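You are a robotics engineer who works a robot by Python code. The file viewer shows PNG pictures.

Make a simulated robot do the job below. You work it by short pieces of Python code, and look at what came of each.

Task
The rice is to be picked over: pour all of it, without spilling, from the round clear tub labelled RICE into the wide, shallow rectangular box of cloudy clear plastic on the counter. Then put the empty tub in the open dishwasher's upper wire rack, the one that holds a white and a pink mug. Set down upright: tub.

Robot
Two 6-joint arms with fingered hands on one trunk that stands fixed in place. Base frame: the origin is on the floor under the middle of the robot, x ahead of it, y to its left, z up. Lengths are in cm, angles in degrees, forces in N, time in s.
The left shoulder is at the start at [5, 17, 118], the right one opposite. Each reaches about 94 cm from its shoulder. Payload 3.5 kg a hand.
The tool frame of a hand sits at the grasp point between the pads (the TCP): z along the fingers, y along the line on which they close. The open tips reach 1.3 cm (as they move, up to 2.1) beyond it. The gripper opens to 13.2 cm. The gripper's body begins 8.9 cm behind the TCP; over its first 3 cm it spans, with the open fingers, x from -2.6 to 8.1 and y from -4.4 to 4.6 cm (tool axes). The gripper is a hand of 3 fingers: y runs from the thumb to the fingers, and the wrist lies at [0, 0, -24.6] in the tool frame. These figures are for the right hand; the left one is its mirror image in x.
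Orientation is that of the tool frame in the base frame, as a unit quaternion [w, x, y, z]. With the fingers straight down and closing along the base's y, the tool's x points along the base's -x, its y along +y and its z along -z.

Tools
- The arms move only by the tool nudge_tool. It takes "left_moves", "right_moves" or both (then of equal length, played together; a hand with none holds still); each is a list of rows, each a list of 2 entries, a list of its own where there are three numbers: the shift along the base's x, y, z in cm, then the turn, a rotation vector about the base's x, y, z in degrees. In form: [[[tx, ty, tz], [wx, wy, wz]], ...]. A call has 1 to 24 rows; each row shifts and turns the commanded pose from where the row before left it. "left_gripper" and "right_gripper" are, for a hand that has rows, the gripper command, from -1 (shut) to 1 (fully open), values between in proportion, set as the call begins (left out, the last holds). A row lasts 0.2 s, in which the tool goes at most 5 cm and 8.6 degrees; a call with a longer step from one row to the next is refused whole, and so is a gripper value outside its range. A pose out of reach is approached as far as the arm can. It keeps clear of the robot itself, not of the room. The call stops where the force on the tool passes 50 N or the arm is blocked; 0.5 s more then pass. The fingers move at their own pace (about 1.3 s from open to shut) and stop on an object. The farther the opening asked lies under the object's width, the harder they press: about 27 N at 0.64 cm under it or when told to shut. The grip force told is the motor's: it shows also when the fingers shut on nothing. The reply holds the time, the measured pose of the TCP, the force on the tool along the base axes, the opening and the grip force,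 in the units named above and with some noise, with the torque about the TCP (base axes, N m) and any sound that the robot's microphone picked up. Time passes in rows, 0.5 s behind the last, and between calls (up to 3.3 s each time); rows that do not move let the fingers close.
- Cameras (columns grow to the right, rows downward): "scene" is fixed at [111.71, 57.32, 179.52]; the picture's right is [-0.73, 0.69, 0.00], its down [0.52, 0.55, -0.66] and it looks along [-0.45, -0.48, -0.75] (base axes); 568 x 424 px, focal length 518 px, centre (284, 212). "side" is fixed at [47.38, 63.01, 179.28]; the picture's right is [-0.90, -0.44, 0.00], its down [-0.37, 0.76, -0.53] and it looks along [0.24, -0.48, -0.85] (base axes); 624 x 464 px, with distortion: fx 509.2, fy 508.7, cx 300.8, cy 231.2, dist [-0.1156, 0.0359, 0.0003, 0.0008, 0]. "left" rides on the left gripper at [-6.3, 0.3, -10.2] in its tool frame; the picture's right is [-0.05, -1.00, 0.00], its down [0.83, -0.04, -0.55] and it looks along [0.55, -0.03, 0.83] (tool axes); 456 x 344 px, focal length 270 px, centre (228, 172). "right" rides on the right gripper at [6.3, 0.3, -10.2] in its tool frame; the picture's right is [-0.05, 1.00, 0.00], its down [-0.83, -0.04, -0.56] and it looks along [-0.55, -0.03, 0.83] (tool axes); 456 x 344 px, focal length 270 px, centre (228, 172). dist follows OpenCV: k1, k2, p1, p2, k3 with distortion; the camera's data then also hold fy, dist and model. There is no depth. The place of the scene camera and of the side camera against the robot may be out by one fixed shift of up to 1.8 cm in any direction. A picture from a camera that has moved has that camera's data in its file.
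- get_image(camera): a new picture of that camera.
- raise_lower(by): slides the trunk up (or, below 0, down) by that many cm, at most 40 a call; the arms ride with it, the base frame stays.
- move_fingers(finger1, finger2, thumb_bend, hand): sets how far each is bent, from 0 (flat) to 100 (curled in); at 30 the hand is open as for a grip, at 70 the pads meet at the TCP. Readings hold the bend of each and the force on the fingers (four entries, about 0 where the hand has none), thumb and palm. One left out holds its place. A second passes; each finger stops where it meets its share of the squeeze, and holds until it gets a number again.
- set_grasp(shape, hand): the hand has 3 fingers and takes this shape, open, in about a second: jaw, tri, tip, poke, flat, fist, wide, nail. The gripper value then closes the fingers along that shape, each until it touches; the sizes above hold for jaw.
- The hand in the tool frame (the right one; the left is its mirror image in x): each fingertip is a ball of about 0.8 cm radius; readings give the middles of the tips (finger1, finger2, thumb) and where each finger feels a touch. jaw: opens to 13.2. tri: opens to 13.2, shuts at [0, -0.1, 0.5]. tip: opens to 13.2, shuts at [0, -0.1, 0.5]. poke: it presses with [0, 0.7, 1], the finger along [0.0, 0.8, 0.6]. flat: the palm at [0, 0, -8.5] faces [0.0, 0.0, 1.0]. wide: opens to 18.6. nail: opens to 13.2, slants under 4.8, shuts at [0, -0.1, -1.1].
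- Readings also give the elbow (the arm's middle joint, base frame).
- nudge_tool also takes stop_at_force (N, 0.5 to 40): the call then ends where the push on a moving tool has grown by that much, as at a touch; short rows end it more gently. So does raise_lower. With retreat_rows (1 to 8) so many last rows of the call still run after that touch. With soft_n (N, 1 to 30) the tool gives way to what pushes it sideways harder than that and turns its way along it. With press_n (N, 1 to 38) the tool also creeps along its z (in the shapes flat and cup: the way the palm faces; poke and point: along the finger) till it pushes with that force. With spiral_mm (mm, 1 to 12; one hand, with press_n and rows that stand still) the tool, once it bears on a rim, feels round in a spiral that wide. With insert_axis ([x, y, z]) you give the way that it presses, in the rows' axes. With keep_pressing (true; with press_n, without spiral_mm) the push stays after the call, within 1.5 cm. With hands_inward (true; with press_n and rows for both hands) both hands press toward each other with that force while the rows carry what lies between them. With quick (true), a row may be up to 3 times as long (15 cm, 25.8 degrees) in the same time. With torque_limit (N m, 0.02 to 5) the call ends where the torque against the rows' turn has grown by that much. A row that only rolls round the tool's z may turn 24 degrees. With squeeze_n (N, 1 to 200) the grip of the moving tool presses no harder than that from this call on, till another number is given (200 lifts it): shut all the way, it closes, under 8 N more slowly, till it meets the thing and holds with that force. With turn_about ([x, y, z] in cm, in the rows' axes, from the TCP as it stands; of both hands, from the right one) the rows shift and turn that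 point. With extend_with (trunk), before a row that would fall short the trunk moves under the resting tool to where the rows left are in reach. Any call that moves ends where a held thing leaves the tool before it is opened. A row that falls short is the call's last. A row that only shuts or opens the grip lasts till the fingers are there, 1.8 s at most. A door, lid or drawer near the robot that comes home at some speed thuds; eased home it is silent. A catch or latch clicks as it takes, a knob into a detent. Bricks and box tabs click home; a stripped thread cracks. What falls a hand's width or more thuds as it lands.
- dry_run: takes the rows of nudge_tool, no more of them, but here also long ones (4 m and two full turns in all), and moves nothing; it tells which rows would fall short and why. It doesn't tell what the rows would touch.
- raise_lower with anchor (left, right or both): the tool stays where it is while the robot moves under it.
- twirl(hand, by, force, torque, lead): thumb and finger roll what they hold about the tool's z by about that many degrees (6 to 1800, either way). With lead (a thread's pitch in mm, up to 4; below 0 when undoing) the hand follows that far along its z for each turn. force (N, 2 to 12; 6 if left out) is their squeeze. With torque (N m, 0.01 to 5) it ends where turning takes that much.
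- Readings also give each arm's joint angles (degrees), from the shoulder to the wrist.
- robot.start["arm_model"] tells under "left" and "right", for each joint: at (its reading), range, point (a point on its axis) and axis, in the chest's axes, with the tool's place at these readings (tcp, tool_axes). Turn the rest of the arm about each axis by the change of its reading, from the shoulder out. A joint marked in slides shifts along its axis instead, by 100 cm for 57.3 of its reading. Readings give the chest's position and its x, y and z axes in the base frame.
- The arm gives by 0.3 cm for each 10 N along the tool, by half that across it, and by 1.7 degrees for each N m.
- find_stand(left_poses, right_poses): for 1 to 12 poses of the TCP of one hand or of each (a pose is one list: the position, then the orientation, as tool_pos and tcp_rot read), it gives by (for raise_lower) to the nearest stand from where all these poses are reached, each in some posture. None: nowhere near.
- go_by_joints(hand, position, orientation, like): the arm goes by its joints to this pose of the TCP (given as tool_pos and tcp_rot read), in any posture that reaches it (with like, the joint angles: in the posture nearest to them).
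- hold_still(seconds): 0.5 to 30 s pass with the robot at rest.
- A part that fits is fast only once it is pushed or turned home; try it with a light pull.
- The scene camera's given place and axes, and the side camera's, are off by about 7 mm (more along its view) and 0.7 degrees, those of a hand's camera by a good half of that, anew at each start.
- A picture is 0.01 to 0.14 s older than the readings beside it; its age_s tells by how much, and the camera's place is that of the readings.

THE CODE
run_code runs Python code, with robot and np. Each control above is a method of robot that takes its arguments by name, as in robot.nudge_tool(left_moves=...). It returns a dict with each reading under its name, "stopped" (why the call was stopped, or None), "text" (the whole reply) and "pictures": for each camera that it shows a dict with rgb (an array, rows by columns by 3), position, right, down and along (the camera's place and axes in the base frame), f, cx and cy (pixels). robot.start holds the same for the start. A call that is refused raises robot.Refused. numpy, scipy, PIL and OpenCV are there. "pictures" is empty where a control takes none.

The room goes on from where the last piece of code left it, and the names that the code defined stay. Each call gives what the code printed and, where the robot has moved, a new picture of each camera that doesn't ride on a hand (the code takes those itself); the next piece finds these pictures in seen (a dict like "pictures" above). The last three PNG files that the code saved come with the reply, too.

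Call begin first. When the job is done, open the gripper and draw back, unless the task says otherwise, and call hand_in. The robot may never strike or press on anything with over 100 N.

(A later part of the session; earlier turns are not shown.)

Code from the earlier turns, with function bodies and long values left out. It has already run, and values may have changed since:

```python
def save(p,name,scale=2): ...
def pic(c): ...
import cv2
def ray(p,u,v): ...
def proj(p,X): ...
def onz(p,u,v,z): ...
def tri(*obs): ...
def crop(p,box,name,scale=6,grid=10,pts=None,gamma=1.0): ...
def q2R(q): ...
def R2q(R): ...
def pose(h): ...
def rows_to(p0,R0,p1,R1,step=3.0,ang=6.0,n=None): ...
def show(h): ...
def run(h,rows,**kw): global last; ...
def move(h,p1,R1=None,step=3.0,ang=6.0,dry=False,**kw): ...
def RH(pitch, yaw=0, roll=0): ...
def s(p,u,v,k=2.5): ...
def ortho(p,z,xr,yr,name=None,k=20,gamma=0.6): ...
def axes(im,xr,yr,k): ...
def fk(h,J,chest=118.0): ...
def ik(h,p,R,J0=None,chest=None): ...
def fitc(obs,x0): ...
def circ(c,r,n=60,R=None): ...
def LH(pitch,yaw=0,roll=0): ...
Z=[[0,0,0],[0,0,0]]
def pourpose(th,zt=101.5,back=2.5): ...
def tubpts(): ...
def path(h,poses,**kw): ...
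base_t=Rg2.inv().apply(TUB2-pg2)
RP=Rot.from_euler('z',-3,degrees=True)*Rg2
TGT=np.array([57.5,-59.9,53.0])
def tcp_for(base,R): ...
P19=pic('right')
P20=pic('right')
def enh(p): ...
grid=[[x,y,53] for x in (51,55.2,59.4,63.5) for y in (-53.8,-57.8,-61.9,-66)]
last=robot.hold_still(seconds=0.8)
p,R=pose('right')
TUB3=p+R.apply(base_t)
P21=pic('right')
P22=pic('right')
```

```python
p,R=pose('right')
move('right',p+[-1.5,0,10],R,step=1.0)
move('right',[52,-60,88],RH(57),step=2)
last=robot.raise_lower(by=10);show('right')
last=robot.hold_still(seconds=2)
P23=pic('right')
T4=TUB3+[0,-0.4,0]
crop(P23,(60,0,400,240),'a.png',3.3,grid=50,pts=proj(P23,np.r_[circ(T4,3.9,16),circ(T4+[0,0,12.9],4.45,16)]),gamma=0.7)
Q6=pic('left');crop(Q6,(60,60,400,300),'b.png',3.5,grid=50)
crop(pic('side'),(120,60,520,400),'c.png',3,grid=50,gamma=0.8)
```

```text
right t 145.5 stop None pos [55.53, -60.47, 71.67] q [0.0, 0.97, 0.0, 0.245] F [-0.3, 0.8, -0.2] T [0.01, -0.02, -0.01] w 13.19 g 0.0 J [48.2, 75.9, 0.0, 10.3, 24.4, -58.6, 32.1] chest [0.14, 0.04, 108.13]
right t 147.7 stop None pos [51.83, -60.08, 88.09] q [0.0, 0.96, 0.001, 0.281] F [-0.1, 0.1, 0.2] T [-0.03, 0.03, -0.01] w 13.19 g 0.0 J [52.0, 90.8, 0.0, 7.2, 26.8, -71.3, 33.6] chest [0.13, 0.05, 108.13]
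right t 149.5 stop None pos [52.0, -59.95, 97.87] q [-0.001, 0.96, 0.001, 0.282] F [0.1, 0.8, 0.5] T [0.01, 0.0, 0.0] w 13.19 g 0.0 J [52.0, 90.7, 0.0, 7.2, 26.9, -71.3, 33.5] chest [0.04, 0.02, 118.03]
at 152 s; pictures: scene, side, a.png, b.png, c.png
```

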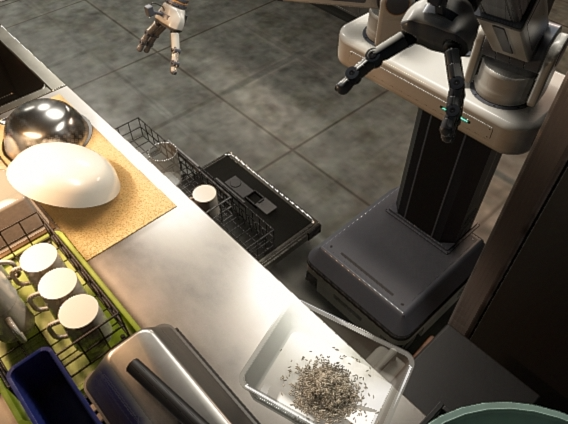

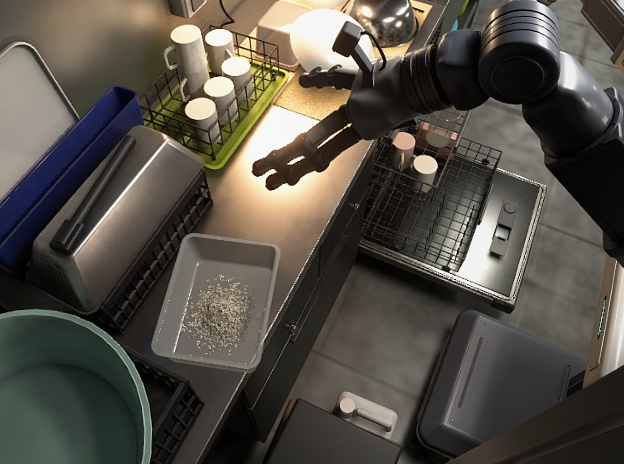

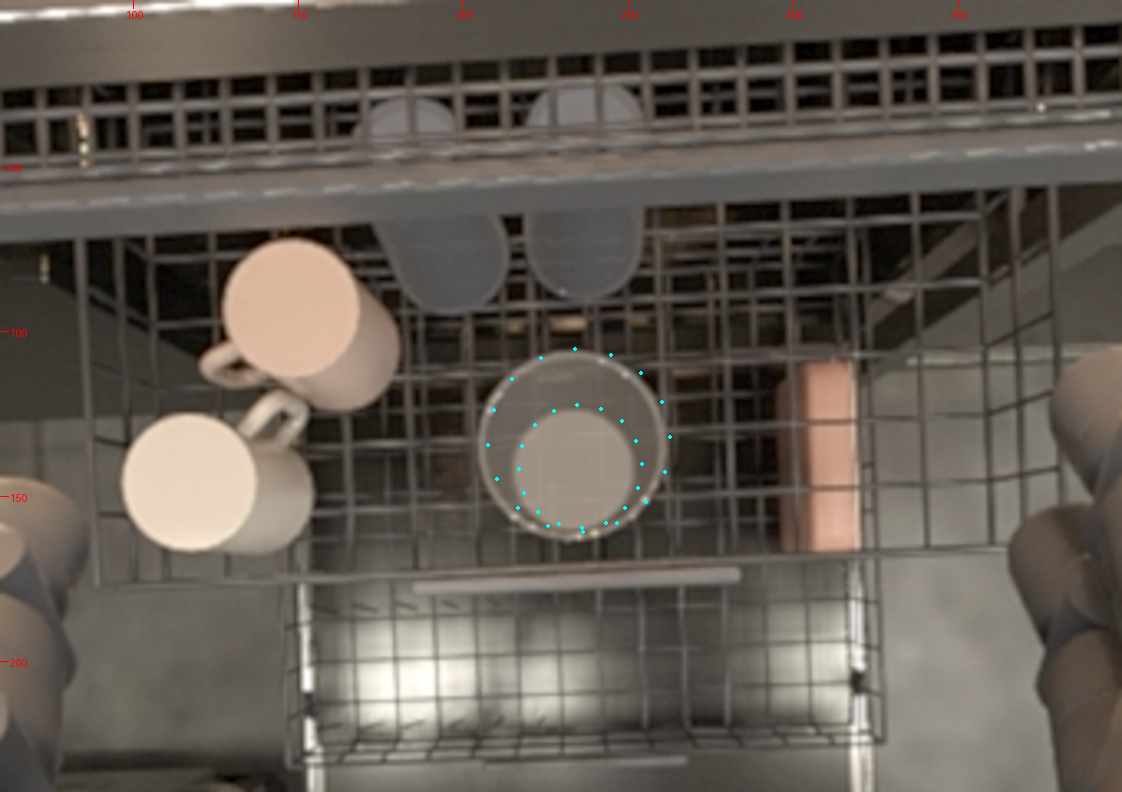

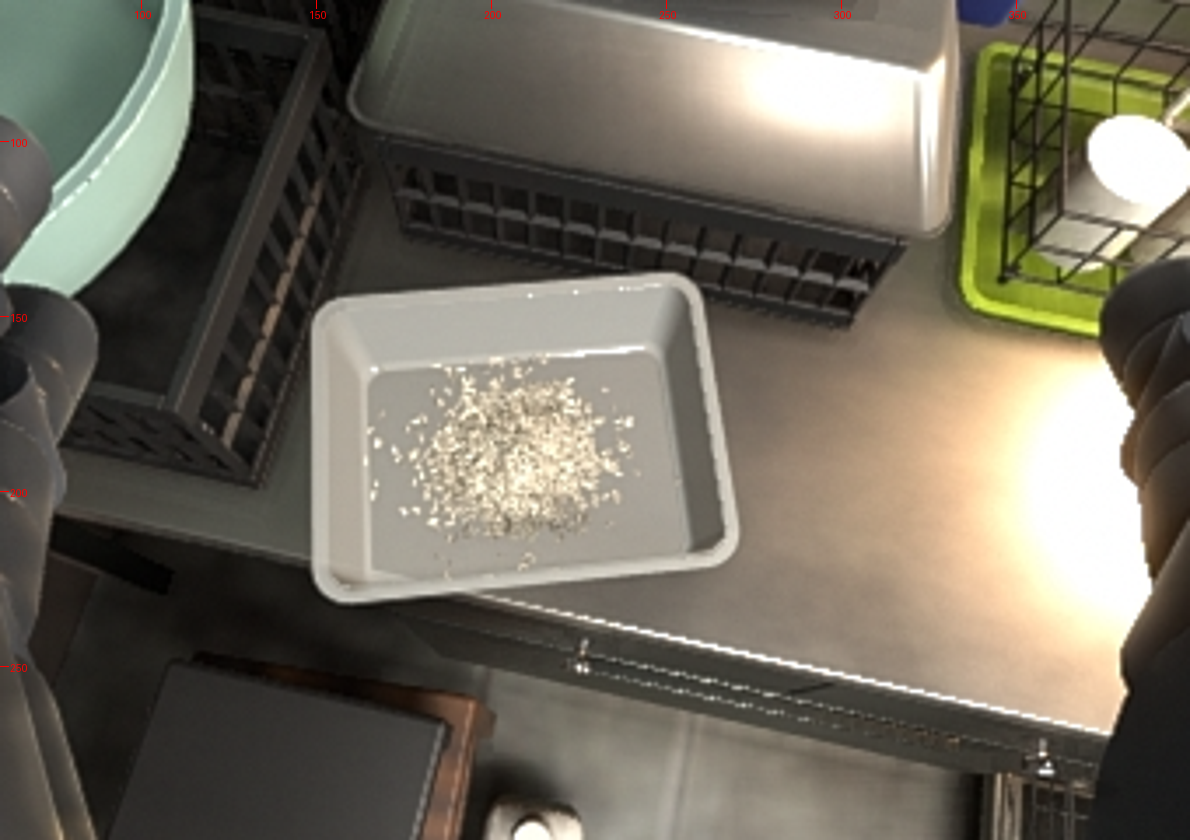

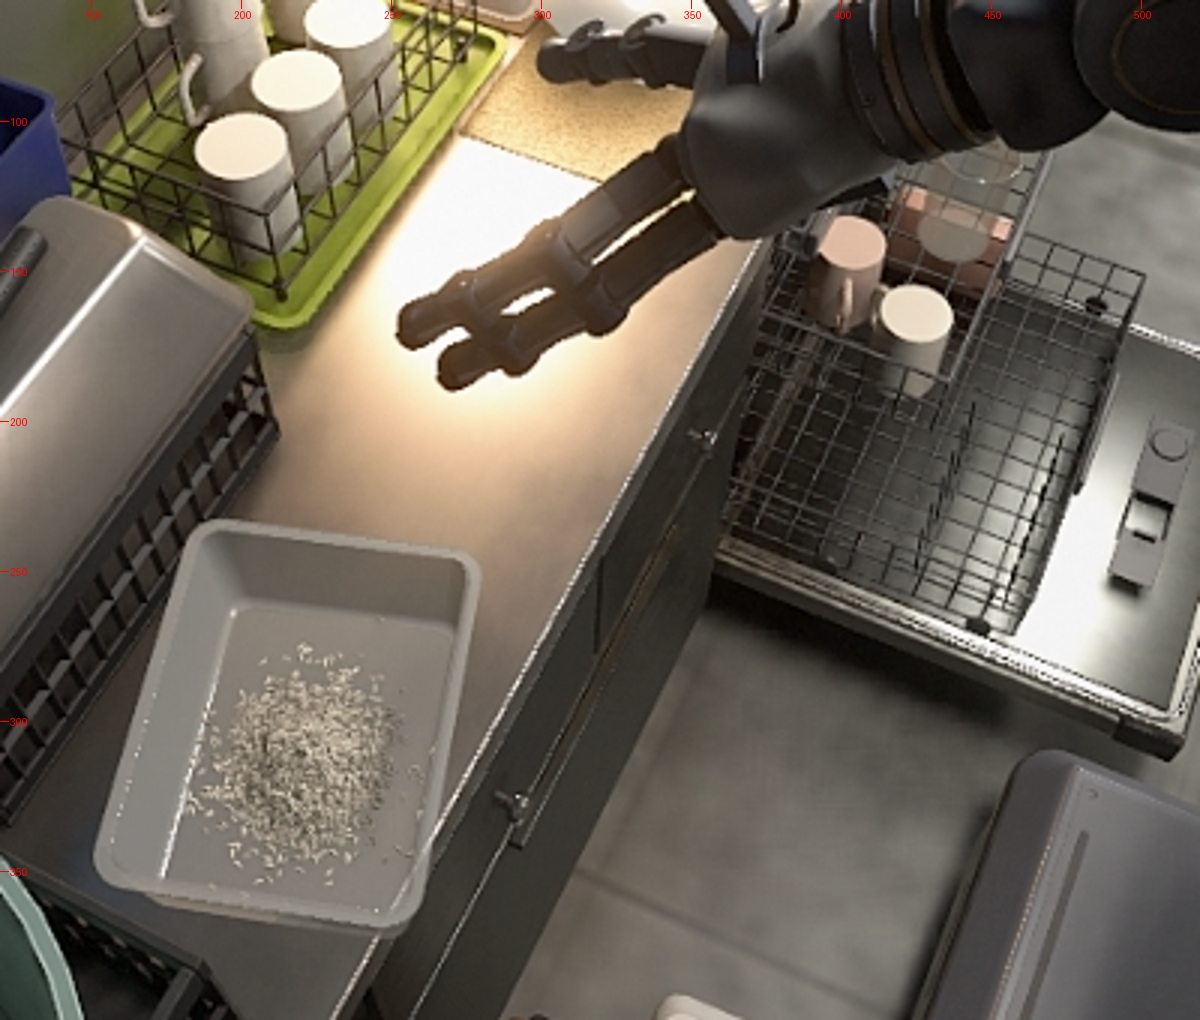

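Request:
hand_in()

```text
Handed in.
```

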